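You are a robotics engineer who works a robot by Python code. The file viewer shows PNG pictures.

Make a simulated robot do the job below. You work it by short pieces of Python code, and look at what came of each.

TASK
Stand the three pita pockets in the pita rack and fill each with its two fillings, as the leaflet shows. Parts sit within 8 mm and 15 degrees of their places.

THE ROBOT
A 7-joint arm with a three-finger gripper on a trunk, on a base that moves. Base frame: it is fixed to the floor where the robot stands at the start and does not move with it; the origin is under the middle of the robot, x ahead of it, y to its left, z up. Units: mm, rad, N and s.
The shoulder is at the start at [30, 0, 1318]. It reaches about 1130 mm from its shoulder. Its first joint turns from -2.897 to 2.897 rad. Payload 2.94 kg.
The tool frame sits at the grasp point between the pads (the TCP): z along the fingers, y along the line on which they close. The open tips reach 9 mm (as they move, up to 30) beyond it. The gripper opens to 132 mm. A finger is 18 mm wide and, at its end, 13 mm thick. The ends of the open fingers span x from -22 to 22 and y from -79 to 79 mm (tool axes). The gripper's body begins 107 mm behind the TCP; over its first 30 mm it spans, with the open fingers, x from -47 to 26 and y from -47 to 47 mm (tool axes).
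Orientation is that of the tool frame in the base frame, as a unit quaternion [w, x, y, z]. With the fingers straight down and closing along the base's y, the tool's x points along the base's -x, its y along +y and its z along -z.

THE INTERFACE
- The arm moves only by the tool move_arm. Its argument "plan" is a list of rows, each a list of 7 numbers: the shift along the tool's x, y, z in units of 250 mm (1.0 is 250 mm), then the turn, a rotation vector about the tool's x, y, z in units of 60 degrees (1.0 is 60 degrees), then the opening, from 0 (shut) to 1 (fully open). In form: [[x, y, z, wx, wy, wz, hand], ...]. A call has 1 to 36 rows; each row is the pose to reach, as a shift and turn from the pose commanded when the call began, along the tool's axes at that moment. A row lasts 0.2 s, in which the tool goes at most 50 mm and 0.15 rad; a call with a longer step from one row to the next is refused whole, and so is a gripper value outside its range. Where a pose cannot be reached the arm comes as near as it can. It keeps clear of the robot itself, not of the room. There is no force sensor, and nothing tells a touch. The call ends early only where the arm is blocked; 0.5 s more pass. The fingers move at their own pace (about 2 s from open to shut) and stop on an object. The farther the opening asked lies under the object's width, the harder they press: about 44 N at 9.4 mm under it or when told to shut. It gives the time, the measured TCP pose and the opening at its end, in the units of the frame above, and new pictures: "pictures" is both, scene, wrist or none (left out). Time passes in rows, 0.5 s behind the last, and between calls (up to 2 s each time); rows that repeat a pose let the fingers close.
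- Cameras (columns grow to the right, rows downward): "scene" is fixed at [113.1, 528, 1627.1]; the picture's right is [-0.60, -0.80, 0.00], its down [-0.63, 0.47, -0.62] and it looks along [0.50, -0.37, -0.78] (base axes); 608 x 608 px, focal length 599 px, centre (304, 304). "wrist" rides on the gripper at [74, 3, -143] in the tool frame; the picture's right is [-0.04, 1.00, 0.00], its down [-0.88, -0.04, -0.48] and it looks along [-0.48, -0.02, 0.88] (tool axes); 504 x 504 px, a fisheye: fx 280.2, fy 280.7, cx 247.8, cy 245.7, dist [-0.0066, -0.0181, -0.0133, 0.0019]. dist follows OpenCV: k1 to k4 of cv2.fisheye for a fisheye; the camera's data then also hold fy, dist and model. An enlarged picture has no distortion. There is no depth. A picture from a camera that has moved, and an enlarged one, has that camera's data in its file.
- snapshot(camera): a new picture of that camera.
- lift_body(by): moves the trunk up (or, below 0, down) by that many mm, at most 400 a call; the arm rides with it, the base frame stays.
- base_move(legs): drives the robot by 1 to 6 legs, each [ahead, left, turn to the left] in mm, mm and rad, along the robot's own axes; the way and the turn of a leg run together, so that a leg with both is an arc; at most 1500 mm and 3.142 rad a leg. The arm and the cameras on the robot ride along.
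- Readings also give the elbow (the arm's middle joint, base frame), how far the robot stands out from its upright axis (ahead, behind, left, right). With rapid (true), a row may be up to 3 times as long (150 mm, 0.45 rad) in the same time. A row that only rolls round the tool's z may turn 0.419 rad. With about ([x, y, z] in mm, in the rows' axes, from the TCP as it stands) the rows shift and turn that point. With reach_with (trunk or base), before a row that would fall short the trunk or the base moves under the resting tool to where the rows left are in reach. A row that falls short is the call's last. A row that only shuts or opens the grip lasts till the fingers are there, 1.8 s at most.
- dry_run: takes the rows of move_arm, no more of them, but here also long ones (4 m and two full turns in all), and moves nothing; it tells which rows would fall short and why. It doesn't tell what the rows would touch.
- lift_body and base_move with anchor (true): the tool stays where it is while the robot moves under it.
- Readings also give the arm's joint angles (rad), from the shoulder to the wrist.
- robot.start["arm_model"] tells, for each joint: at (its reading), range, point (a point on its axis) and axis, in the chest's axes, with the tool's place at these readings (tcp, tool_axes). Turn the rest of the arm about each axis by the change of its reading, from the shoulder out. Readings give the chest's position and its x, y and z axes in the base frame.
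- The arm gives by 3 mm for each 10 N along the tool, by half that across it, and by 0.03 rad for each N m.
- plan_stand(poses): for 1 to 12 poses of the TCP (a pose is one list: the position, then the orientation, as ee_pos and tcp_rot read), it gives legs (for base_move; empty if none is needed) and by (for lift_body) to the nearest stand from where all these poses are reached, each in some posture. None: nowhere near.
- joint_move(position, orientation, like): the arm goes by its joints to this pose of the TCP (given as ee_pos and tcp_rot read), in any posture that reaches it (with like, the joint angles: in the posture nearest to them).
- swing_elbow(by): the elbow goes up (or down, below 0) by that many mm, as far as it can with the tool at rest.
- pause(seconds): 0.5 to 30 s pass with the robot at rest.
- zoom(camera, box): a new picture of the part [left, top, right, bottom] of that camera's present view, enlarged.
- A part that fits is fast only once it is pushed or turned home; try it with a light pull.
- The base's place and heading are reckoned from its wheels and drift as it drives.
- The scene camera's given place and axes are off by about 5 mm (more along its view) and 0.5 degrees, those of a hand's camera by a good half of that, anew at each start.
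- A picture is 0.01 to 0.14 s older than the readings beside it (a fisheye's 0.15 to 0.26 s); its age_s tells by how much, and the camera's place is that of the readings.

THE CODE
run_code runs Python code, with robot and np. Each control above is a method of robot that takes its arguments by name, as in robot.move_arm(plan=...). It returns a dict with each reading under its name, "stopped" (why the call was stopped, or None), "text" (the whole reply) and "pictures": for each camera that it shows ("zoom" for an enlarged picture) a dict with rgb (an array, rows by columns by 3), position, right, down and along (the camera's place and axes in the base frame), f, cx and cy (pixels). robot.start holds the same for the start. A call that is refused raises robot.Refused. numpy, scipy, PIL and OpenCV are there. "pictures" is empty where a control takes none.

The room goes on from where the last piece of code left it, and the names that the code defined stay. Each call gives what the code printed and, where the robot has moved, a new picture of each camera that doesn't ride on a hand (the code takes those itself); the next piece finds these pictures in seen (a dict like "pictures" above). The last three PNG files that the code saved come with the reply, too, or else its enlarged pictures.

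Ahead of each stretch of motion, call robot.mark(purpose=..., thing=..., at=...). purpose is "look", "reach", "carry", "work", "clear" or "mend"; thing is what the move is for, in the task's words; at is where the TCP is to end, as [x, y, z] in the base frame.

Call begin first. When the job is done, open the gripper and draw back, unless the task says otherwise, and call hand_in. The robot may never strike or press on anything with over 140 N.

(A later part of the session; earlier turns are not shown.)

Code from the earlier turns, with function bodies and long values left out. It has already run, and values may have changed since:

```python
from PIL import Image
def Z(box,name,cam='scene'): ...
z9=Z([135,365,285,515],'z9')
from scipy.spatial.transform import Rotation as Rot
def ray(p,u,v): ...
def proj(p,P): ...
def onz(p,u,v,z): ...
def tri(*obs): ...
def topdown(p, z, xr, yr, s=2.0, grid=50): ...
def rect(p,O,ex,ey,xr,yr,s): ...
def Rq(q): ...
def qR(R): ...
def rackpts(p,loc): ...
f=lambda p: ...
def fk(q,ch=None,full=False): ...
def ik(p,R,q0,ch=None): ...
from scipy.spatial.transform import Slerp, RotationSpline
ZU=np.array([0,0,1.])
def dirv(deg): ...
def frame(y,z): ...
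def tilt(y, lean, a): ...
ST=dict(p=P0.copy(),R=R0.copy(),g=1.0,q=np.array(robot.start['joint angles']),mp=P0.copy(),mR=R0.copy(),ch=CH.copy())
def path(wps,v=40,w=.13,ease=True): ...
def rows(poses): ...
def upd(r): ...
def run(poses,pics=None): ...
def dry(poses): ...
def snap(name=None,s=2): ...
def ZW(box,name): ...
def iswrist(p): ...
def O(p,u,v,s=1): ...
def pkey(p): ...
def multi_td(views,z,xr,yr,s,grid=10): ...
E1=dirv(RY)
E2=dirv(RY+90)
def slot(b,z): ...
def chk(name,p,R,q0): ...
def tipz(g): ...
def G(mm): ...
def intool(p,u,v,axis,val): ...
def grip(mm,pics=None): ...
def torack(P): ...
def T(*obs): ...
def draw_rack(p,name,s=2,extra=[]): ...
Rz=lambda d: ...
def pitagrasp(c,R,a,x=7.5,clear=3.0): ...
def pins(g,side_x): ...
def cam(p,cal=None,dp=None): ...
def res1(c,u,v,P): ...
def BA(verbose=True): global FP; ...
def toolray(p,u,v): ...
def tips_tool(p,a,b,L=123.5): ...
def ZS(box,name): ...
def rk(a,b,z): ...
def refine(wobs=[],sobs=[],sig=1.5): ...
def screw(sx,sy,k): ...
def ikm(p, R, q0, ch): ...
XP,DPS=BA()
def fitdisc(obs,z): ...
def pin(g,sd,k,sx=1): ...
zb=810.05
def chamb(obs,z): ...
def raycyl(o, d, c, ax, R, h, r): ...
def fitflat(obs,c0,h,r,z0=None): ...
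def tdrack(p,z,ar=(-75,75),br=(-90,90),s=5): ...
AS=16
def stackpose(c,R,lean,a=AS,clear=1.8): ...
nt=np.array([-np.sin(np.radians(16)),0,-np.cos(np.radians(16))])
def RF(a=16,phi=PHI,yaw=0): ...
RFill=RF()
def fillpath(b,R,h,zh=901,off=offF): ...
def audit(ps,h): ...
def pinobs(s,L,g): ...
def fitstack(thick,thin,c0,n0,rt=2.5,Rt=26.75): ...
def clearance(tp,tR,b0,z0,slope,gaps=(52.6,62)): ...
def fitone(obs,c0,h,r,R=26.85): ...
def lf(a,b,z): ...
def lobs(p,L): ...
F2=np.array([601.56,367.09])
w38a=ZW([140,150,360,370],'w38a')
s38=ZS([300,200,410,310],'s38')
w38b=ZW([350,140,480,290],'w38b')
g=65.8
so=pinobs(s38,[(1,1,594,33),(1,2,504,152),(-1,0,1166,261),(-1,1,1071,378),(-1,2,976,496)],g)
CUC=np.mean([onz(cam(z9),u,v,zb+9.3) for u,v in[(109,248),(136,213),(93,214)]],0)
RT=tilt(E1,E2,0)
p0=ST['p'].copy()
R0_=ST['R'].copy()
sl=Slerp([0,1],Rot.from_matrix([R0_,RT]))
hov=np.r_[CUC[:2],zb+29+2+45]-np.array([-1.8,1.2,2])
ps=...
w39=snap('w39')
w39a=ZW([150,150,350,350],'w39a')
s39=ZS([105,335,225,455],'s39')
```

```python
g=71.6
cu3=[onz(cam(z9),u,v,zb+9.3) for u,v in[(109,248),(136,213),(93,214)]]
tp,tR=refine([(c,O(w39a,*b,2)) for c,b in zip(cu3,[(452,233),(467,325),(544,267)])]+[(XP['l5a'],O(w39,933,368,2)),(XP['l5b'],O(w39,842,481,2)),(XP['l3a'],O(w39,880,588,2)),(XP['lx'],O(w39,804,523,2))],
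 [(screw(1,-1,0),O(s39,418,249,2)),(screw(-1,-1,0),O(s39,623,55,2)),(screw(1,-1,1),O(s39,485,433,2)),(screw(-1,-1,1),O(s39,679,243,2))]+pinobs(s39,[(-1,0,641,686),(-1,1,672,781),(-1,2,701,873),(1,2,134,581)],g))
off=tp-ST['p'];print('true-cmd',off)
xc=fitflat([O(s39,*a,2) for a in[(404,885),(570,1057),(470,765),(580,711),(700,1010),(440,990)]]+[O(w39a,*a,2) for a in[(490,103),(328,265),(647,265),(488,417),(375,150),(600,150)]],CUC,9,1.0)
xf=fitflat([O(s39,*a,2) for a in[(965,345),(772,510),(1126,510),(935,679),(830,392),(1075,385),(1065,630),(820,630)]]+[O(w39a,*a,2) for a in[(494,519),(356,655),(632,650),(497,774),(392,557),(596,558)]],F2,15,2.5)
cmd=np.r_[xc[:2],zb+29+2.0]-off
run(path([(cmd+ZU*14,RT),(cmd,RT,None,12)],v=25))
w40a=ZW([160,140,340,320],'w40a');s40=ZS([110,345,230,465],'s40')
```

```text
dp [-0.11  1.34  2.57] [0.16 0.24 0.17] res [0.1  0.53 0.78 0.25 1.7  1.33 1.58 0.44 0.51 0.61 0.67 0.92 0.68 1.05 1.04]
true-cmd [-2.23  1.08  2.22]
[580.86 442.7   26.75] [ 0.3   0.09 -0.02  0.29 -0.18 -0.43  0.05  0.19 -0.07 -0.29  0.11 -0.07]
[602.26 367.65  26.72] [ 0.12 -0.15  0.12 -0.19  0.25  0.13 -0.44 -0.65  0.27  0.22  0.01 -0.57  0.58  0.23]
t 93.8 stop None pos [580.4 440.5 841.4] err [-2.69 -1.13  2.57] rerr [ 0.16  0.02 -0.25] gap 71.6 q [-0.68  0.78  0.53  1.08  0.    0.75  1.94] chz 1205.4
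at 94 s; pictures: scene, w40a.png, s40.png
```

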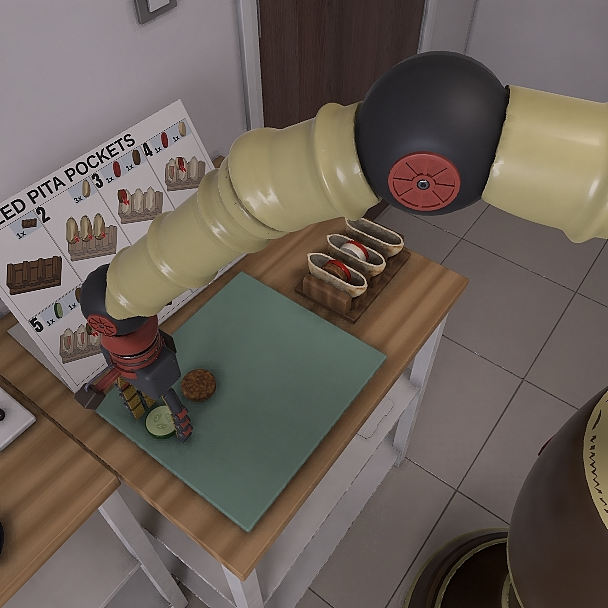

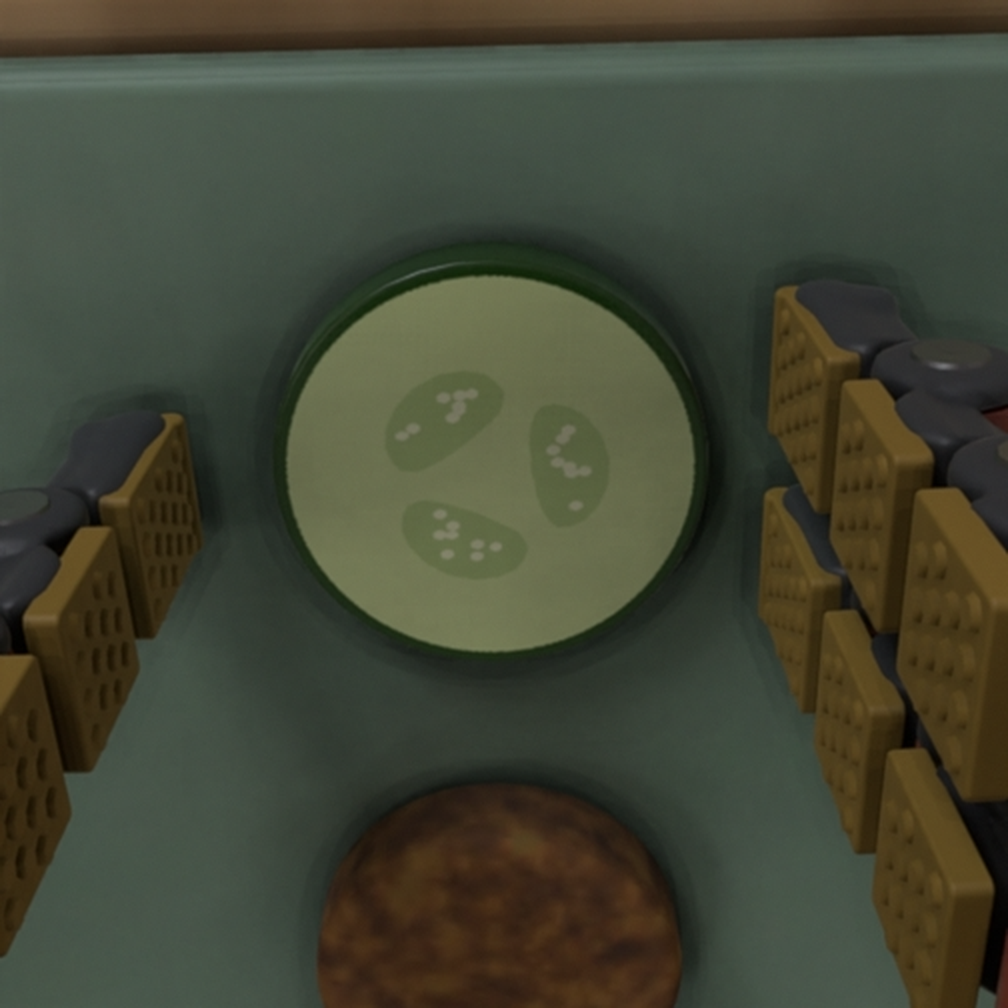

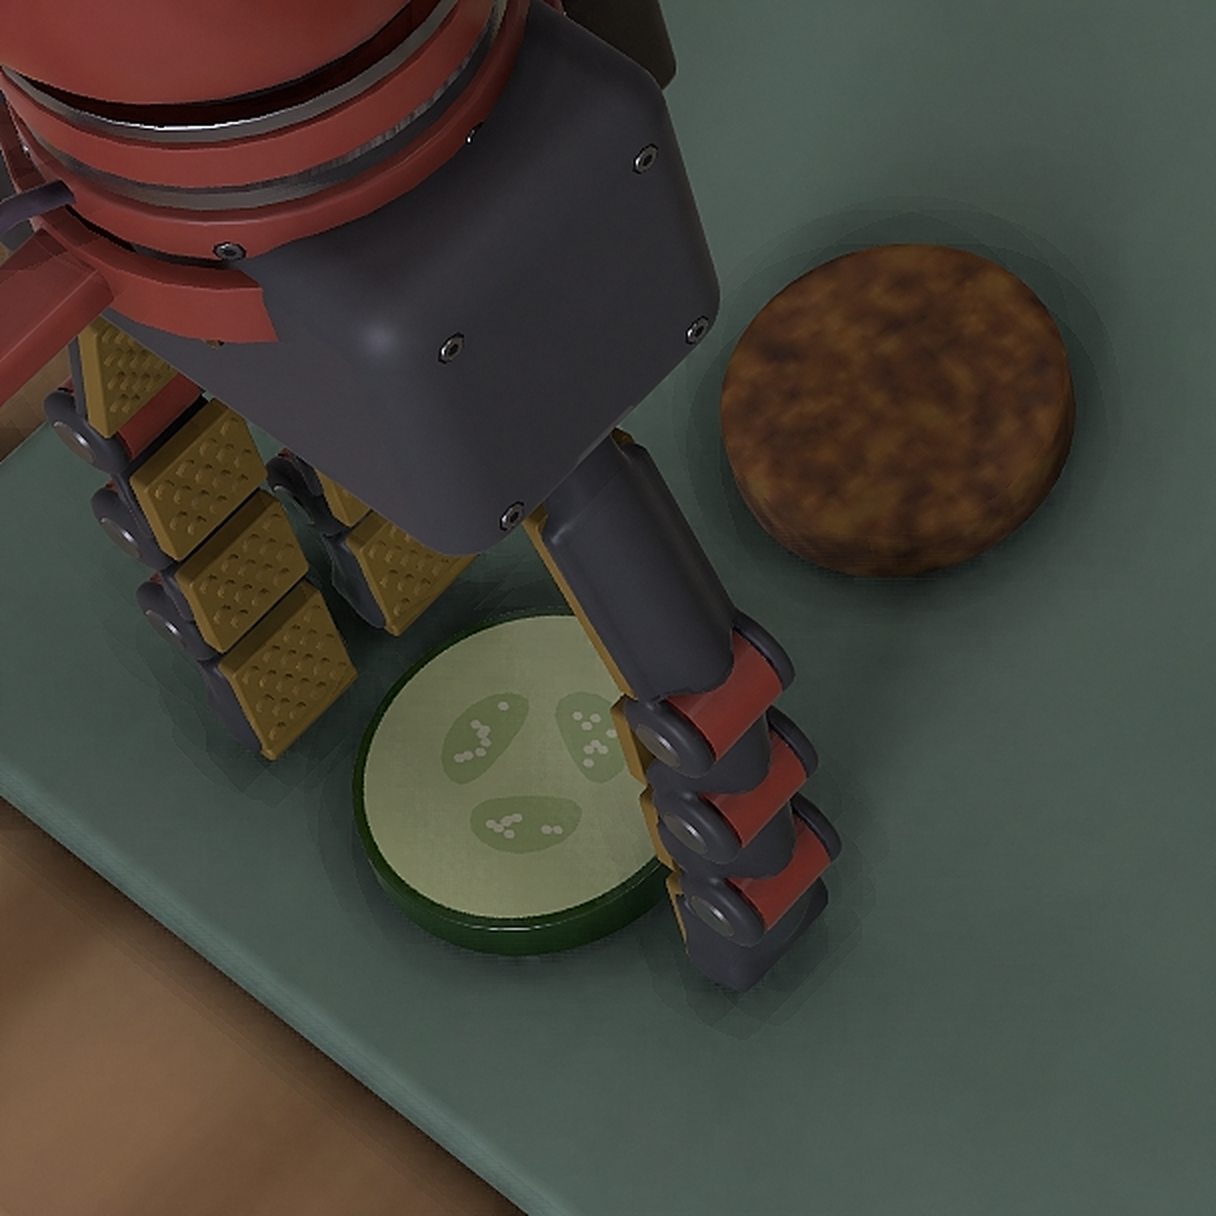

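```python
grip(48)
w41a=ZW([160,140,340,320],'w41a')
cur=np.r_[xc[:2],0]-E1*1.2-E2*0.4
p0=ST['p'].copy();cmd=p0+np.r_[xf[:2]-cur[:2],15.9]+E2*1.5
robot.mark(purpose='carry',thing='cucumber slice',at=list(map(float,cmd+off)))
run(path([(p0+ZU*24+(cmd-p0)*[.06,.06,0],RT,None,22),((p0+cmd)/2*[1,1,0]+ZU*(p0[2]+34),RT),(cmd+ZU*12,RT),(cmd,RT,None,10)],v=32))
w42=snap('w42');w42a=ZW([160,140,340,320],'w42a');s42=ZS([140,305,260,425],'s42')
```

```text
t 95.0 stop None pos [579.3 442.9 841. ] err [-3.79  1.27  2.17] rerr [ 0.09 -0.07 -0.25] gap 53.2 q [-0.68  0.78  0.53  1.07  0.    0.75  1.94] chz 1205.4
t 96.7 stop None pos [604.2 368.6 856.9] err [-0.86 -0.15  2.17] rerr [ 0.09 -0.07 -0.25] gap 53.2 q [-0.57  0.69  0.56  1.16  0.    0.72  1.84] chz 1206.8
at 97 s; pictures: scene, w42.png, w42a.png, s42.png
```

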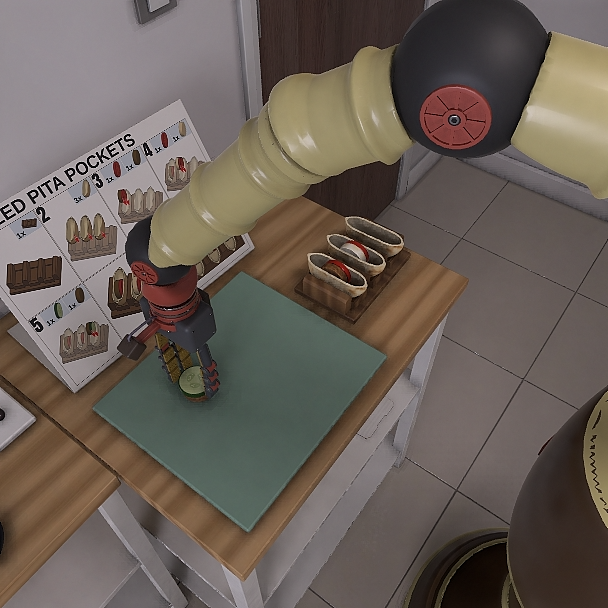

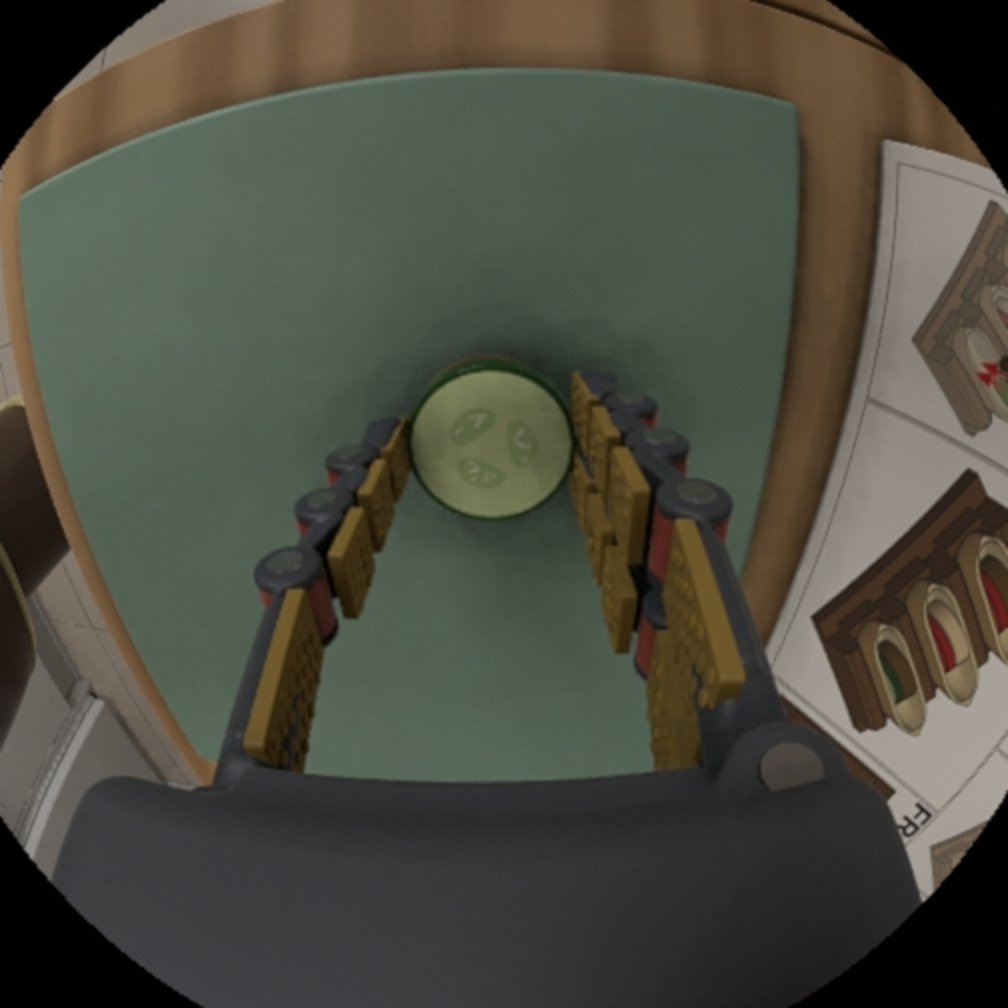

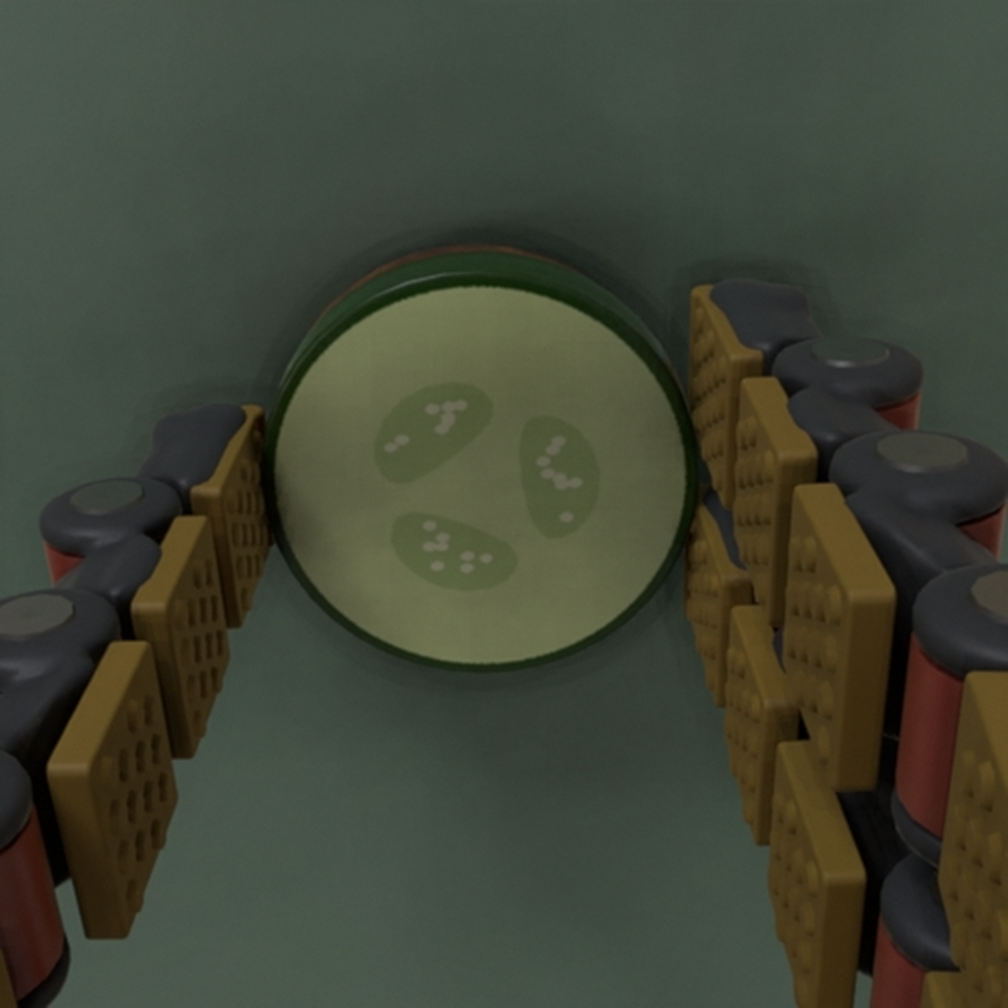

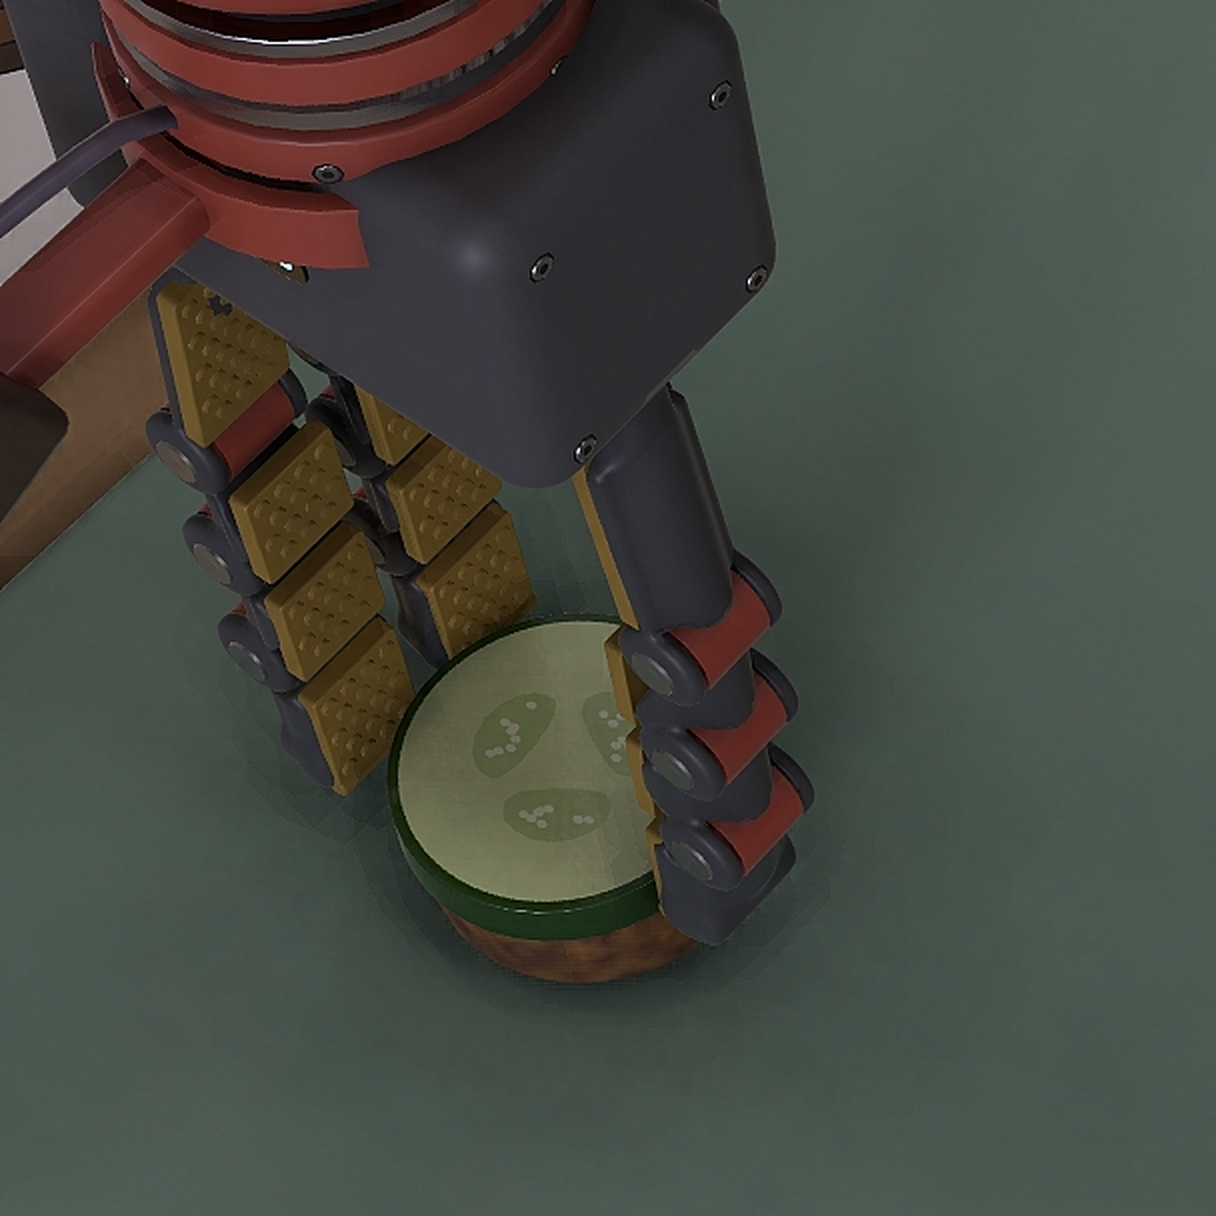

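```python
g=53.0
tp,tR=refine([(XP['l5a'],O(w42,992,200,2)),(XP['l5b'],O(w42,914,340,2)),(XP['l3a'],O(w42,970,469,2)),(XP['lx'],O(w42,869,400,2)),(XP['l3b'],O(w42,812,616,2))],
 [(screw(1,-1,0),O(s42,542,268,2)),(screw(-1,-1,0),O(s42,720,96,2)),(screw(1,-1,1),O(s42,586,450,2)),(screw(-1,-1,1),O(s42,757,279,2))]+pinobs(s42,[(-1,0,652,672),(-1,1,671,766),(-1,2,689,859),(1,0,174,458),(1,2,248,662)],g))
off=tp-ST['p'];print('true-cmd',off)
c3=np.array([T(O(s42,*a,2),O(w42a,*b,2))[0] for a,b in[((556,814),(433,432)),((514,735),(559,477)),((532,705),(566,517)),((588,820),(391,447))]]);print(c3)
ct=chamb([O(w42a,*b,2) for b in[(433,432),(454,551),(559,477)]],c3[:,2].mean());d=ct-np.r_[xf[:2],0];print(ct,'offset lean,y',d@E2,d@E1)
```

```text
dp [-1.2   1.33  0.3 ] [0.11 0.38 0.29] res [0.99 0.43 0.79 2.18 2.08 0.55 0.54 0.36 0.7  0.61 1.2  1.17 0.53 0.33]
true-cmd [-2.06  1.19  2.48]
[[595.7  375.57 834.44]
 [612.06 373.6  833.92]
 [614.33 368.98 834.97]
 [591.31 372.5  835.16]]
[603.22 370.19 834.62] offset lean,y 2.13299800442037 1.6877961422642858
at 97 s; pictures: none, as the robot has not moved
```

```python
robot.mark(purpose='clear',thing='cucumber slice',at=list(map(float,ST['p'])))
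grip(68)
RS=tilt(E1,E2,AS)
tgt=stackpose(xf[:2]+E1[:2]*.7+E2[:2]*.4,RS,E2)
robot.mark(purpose='reach',thing='falafel and cucumber slice',at=list(map(float,tgt)))
cmd=tgt-np.array([-2.2,1.2,2.9])
run(path([(cmd+ZU*4,Slerp([0,1],Rot.from_matrix([ST['R'],RS]))(.85).as_matrix()),(cmd,RS,None,8)],v=15))
w43a=ZW([160,140,340,320],'w43a');s43=ZS([130,315,250,435],'s43')
```

```text
t 97.5 stop None pos [601.8 370.5 857.3] err [-3.26  1.75  2.57] rerr [ 0.14  0.18 -0.09] gap 67.6 q [-0.57  0.69  0.56  1.16  0.    0.73  1.84] chz 1206.8
t 99.4 stop None pos [599.4 375.9 842. ] err [-3.41  1.9  -0.89] rerr [-0.01 -0.11 -0.16] gap 67.6 q [-0.68  0.79  0.53  1.07 -0.34  0.88  2.19] chz 1207.1
at 99 s; pictures: scene, w43a.png, s43.png
```

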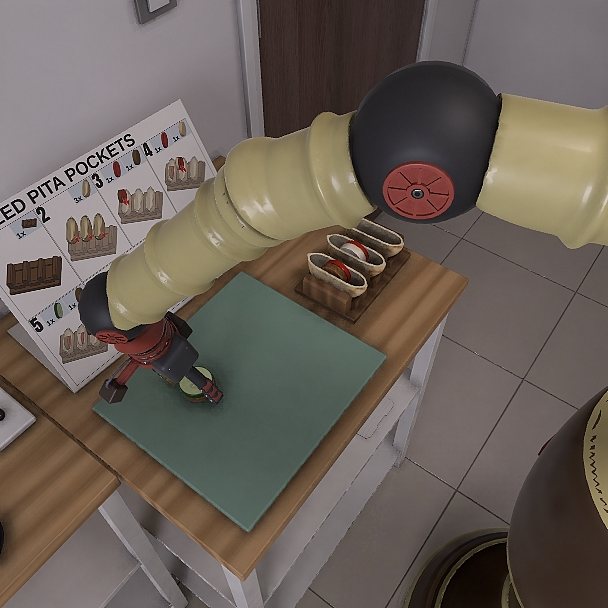

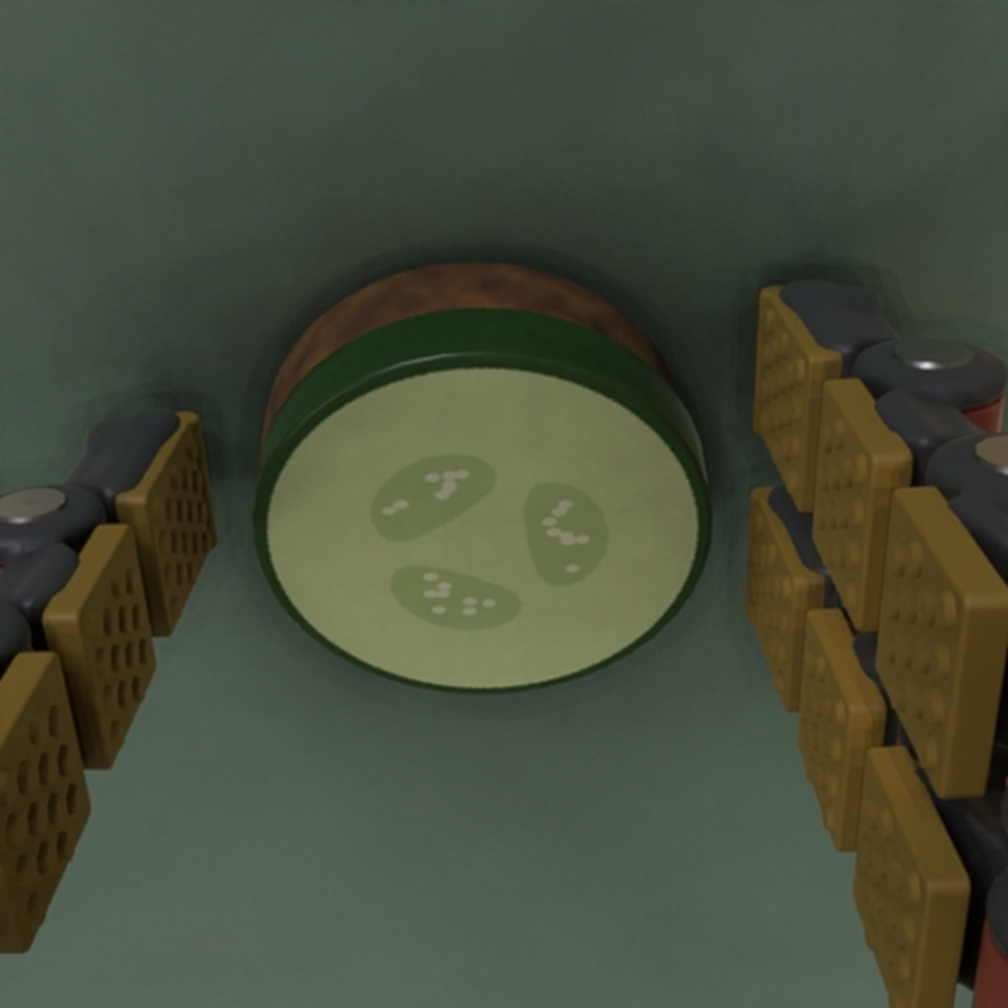

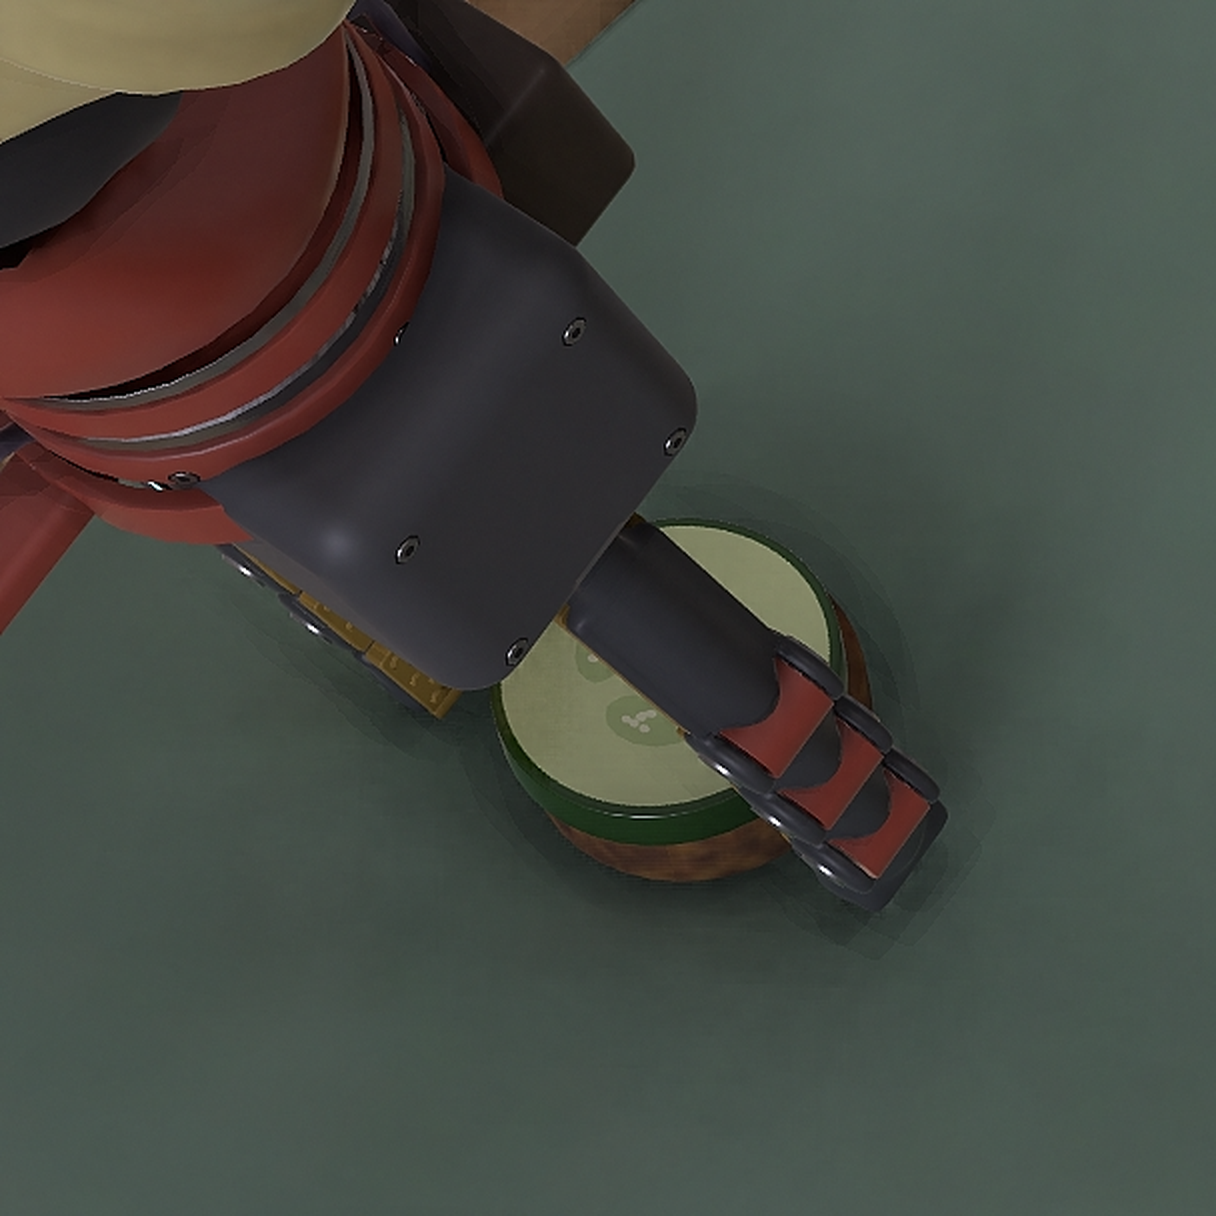

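```python
grip(44.5)
robot.mark(purpose='carry',thing='falafel and cucumber slice',at=list(map(float,slot(-83,888))))
run(path([(ST['p']+np.array([2,-10,45]),ST['R'])],v=22))
w44a=ZW([160,140,340,320],'w44a');s44=ZS([135,295,255,415],'s44')
hS=np.array([-1.2,0,24.9])
offF=np.array([-1.2,1.4,1.0])+E1*3.5
ps=fillpath(-59.5,RFill,hS,zh=902,off=offF)
dry(ps+[(ps[-1][0]-ZU*21,RFill,ST['g'])]);audit(ps,hS)
```

```text
t 100.6 stop None pos [601.  375.9 844.7] err [-1.81  1.9   1.81] rerr [ 0.08 -0.18 -0.15] gap 52.9 q [-0.68  0.79  0.53  1.07 -0.34  0.88  2.19] chz 1207.1
t 102.6 stop None pos [602.8 365.3 889.1] err [-2.01  1.3   1.21] rerr [-0.05  0.06 -0.09] gap 52.9 q [-0.67  0.71  0.52  1.12 -0.33  0.92  2.15] chz 1207.1
17 every row is in reach
[ 62.79 332.09 870.53] [-0.62  0.5   1.    0.74 -0.24  0.98  2.03] 0.0 body [  31.89  318.37 1026.49] fing [ 89.91 311.05 871.02]
[ 52.39 295.45 890.47] [-0.47  0.68  0.28  1.5   0.06  0.65  1.66] 0.0 body [  18.87  242.71 1037.31] fing [ 80.   275.47 886.38]
[ 42.11 251.39 906.16] [-0.28  0.62  0.32  1.56  0.49  0.66  1.12] 0.0 body [   7.11  163.1  1034.4 ] fing [ 70.28 233.59 897.91]
[ 31.63 201.01 917.58] [-0.09  0.66  0.29  1.57  0.77  0.84  0.7 ] 0.0 body [  -3.62   82.89 1018.93] fing [ 60.38 186.36 905.86]
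[ 20.65 145.38 924.62] [0.09 0.81 0.2  1.54 0.88 1.1  0.47] 0.0 body [-13.62   5.08 992.51] fing [ 49.96 134.67 910.33]
[  9.01  66.3  925.24] [0.25 0.98 0.12 1.41 0.86 1.35 0.39] 0.0 body [-23.75 -84.68 965.25] fing [ 38.72  58.87 909.73]
[ -0.26 -21.1  920.42] [0.38 1.22 0.04 1.16 0.84 1.64 0.39] 0.0 body [ -30.99 -177.27  932.  ] fing [ 29.79 -25.19 904.34]
[ -2.91 -59.16 907.62] [ 0.43  1.4  -0.    0.95  0.87  1.82  0.43] 0.0 body [ -31.99 -215.88  899.74] fing [ 27.34 -60.95 891.5 ]
[ -2.78 -61.2  901.  ] [ 0.44  1.41 -0.    0.92  0.87  1.83  0.43] 0.0 body [ -31.85 -217.91  893.12] fing [ 27.48 -62.99 884.89]
at 103 s; pictures: scene, w44a.png, s44.png
```

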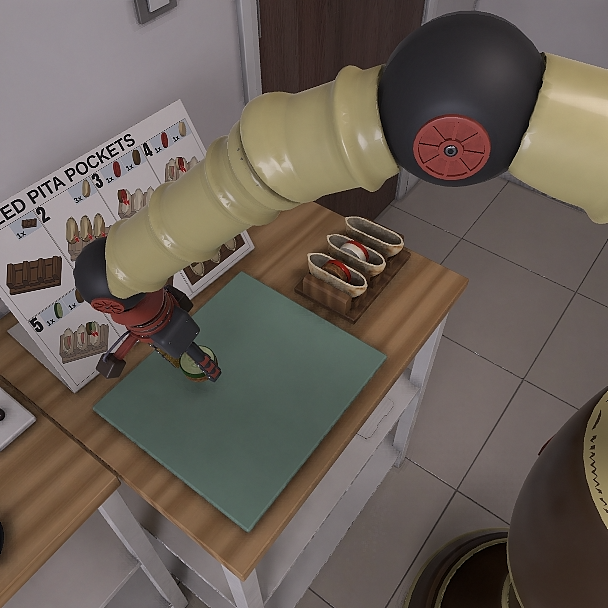

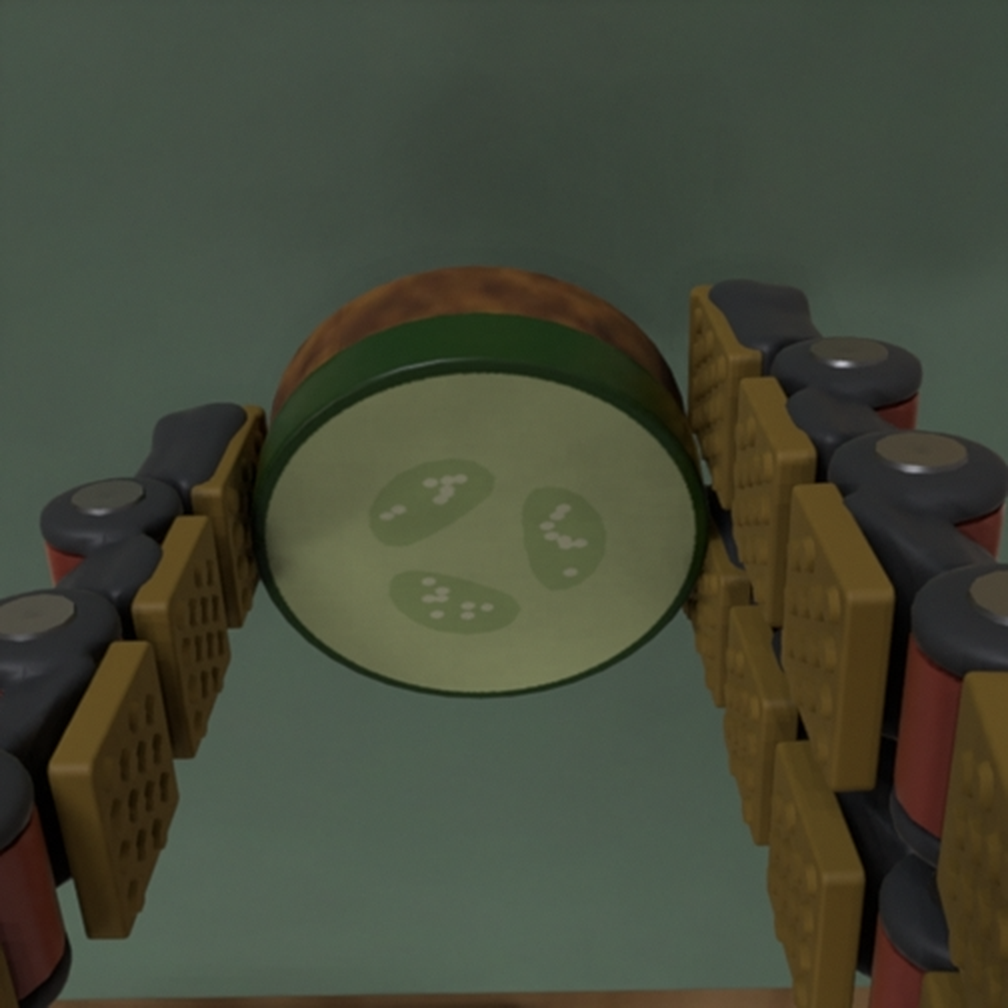

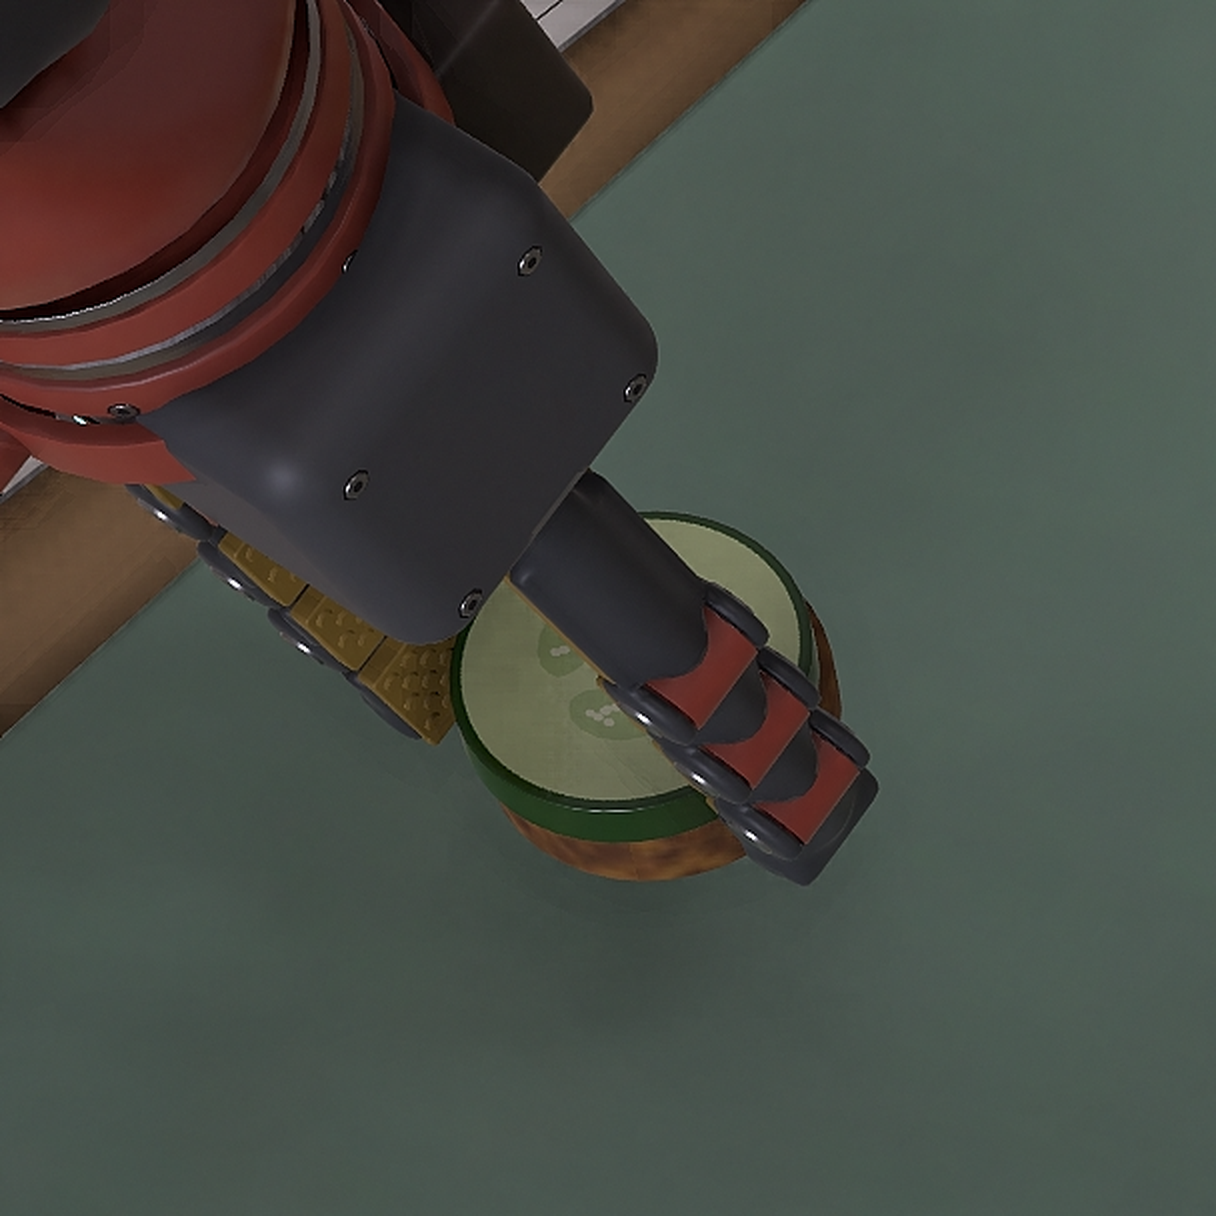

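```python
run(ps)
w45a=ZW([140,150,360,370],'w45a');s45=ZS([315,175,425,285],'s45');w45b=ZW([335,140,465,290],'w45b')
```

```text
t 106.5 stop None pos [667.4 -71.9 911. ] err [-1.13 -1.4   2.1 ] rerr [ 0.2  -0.12 -0.15] gap 52.9 q [0.43 1.22 0.39 0.7  0.89 1.84 0.45] chz 1205.8
at 107 s; pictures: scene, w45a.png, s45.png, w45b.png
```

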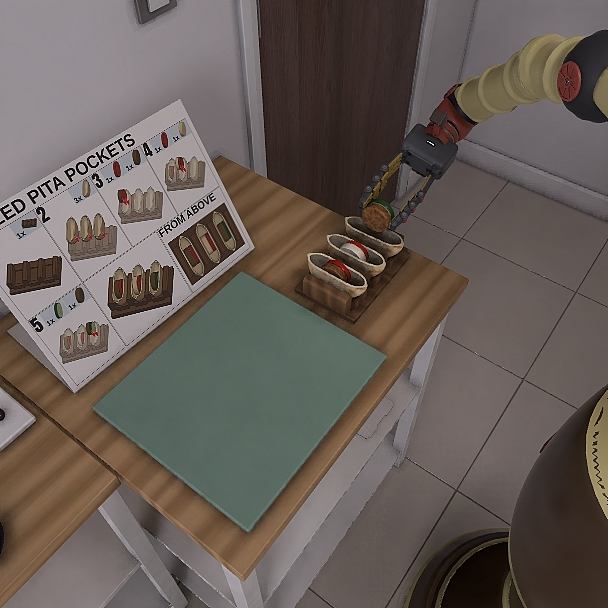

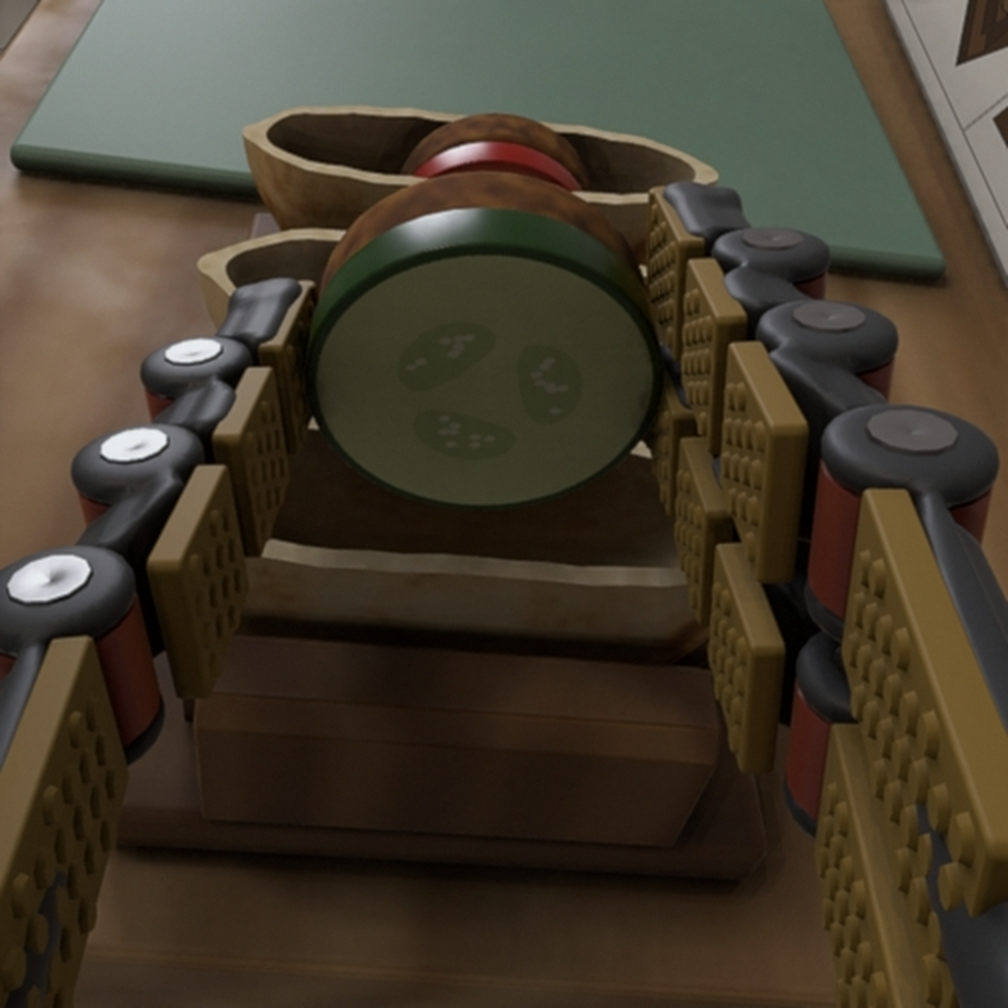

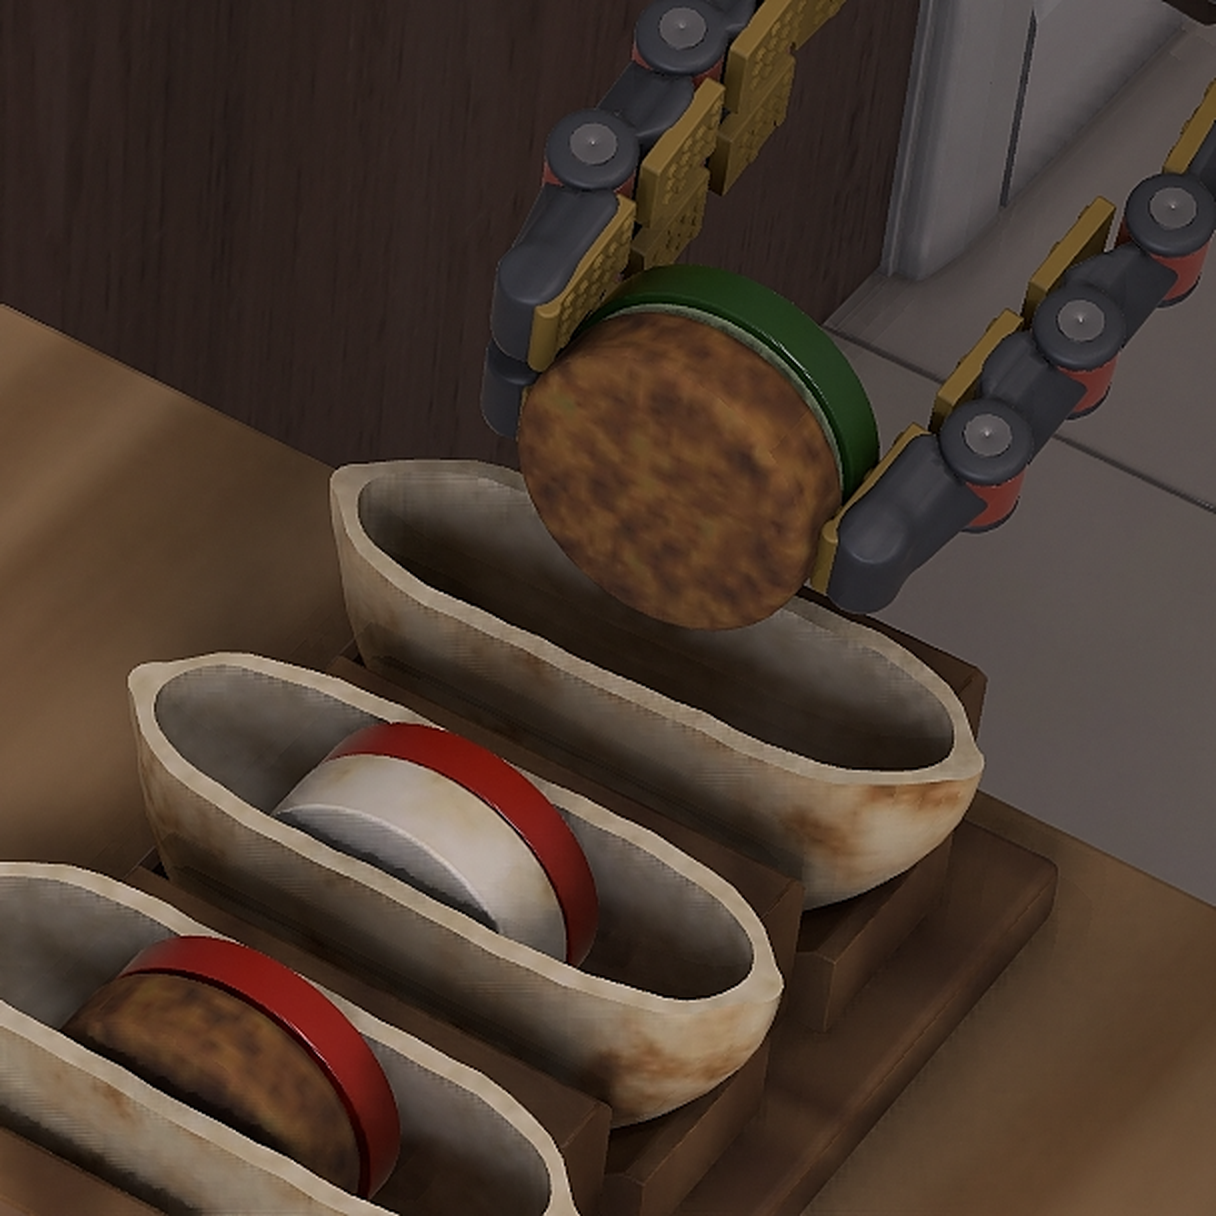

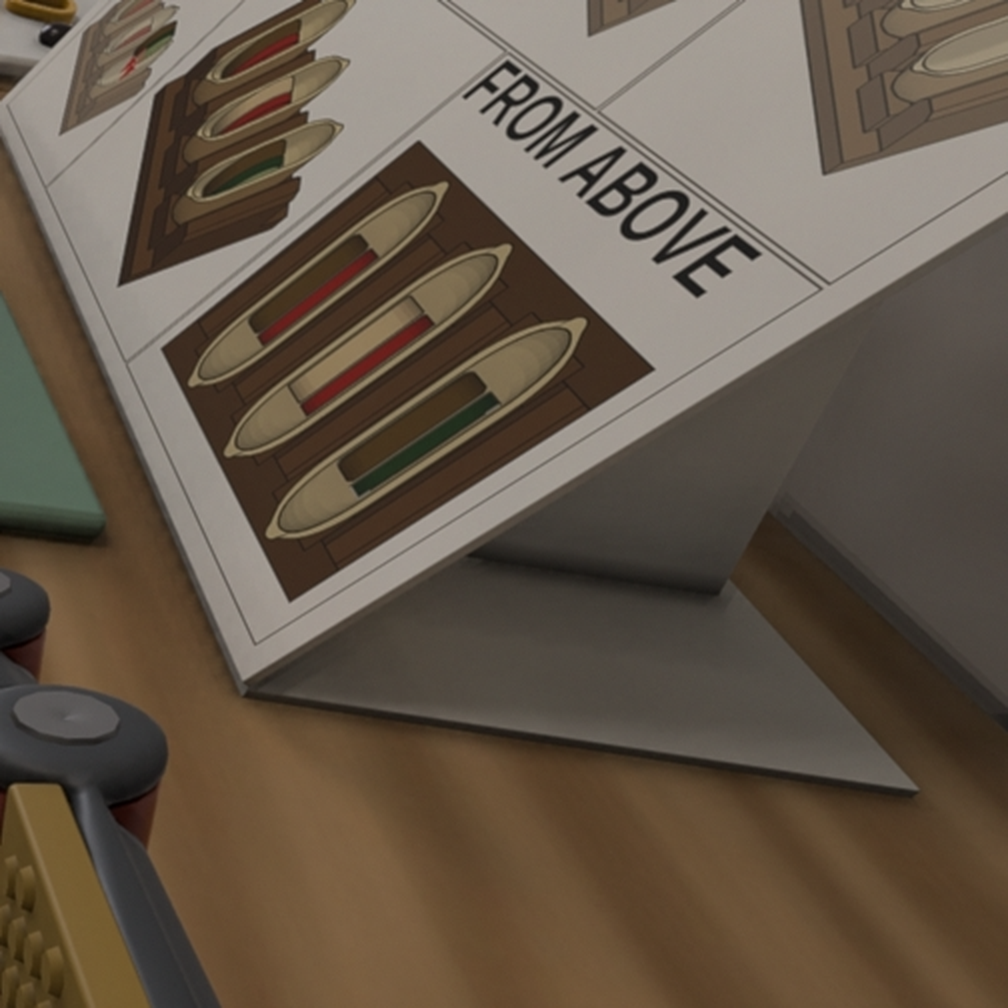

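```python
g=52.8
so=pinobs(s45,[(1,1,682,27),(1,2,592,143),(-1,0,1173,207),(-1,1,1080,320),(-1,2,986,435)],g)
tp,tR=refine(lobs(w45b,[(419,140),(656,369),(161,348),(290,603),(255,645)]),so)
print('true-cmd',tp-ST['p'],'stack',torack(tp+tR@hS))
thick=[O(s45,*a,2) for a in[(518,445),(545,520),(620,597),(715,630),(778,610),(540,380)]]+[O(w45a,*a,2) for a in[(485,171),(365,210),(605,211),(325,268)]]
thin=[O(s45,*a,2) for a in[(690,265),(785,300),(862,387),(635,281)]]+[O(w45a,*a,2) for a in[(485,509),(360,471),(610,474),(307,370),(663,370)]]
cS=fitstack(thick,thin,tp+tR@hS,tR@nt)
print('in tool',tR.T@(cS-tp))
for u,v in[(320,545),(480,559),(660,568)]:print('near inner rim',torack(onz(cam(w45a),u/2,v/2,865.3)))
for u,v in[(450,593),(550,644),(650,690),(720,722)]:print('far inner rim (scene)',torack(onz(cam(s45),u/2,v/2,865.3)))
print(clearance(tp,tR,-59.5,865.3,0.0))
```

```text
dp [-0.33  0.05 -1.12] [-0.16  0.08  0.1 ] res [0.36 0.65 0.47 0.81 0.53 0.84 0.47 0.43 0.71 0.21]
true-cmd [-1.46 -1.35  0.98] stack [ -4.55 -62.04 902.  ]
centre [ -4.83 -62.55 901.33] axis [-0.01 -1.   -0.02] thin off [0.17 1.57] res [ 0.26 -0.26 -0.43  0.07  0.28 -0.49 -0.17 -0.2   0.45 -0.29 -0.06 -0.04  0.29 -0.74 -0.29 -0.43  0.11 -0.47  0.05 -0.05 -0.24  0.05  0.01]
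in tool [-1.93 -0.39 24.58]
near inner rim [-28.04 -74.9  865.3 ]
near inner rim [ -0.49 -75.18 865.3 ]
near inner rim [ 31.56 -73.99 865.3 ]
far inner rim (scene) [ 28.34 -45.71 865.3 ]
far inner rim (scene) [  8.47 -45.11 865.3 ]
far inner rim (scene) [-10.53 -45.5  865.3 ]
far inner rim (scene) [-23.67 -45.81 865.3 ]
[23.37 24.76 24.13 23.35]
at 107 s; pictures: none, as the robot has not moved
```

```python
hS=tR.T@(cS-tp)
run(path([(ST['p']+E2*2.3+E1*0.5-ZU*6,ST['R'])],v=6,ease=False))
w46a=ZW([140,150,360,370],'w46a');s46=ZS([315,175,425,285],'s46');w46b=ZW([335,140,465,290],'w46b')
```

```text
t 108.4 stop None pos [664.6 -67.2 904.7] err [-3.72  0.95  1.8 ] rerr [-0.    0.03 -0.13] gap 52.9 q [0.43 1.22 0.4  0.7  0.89 1.83 0.44] chz 1205.8
at 108 s; pictures: scene, w46a.png, s46.png, w46b.png
```

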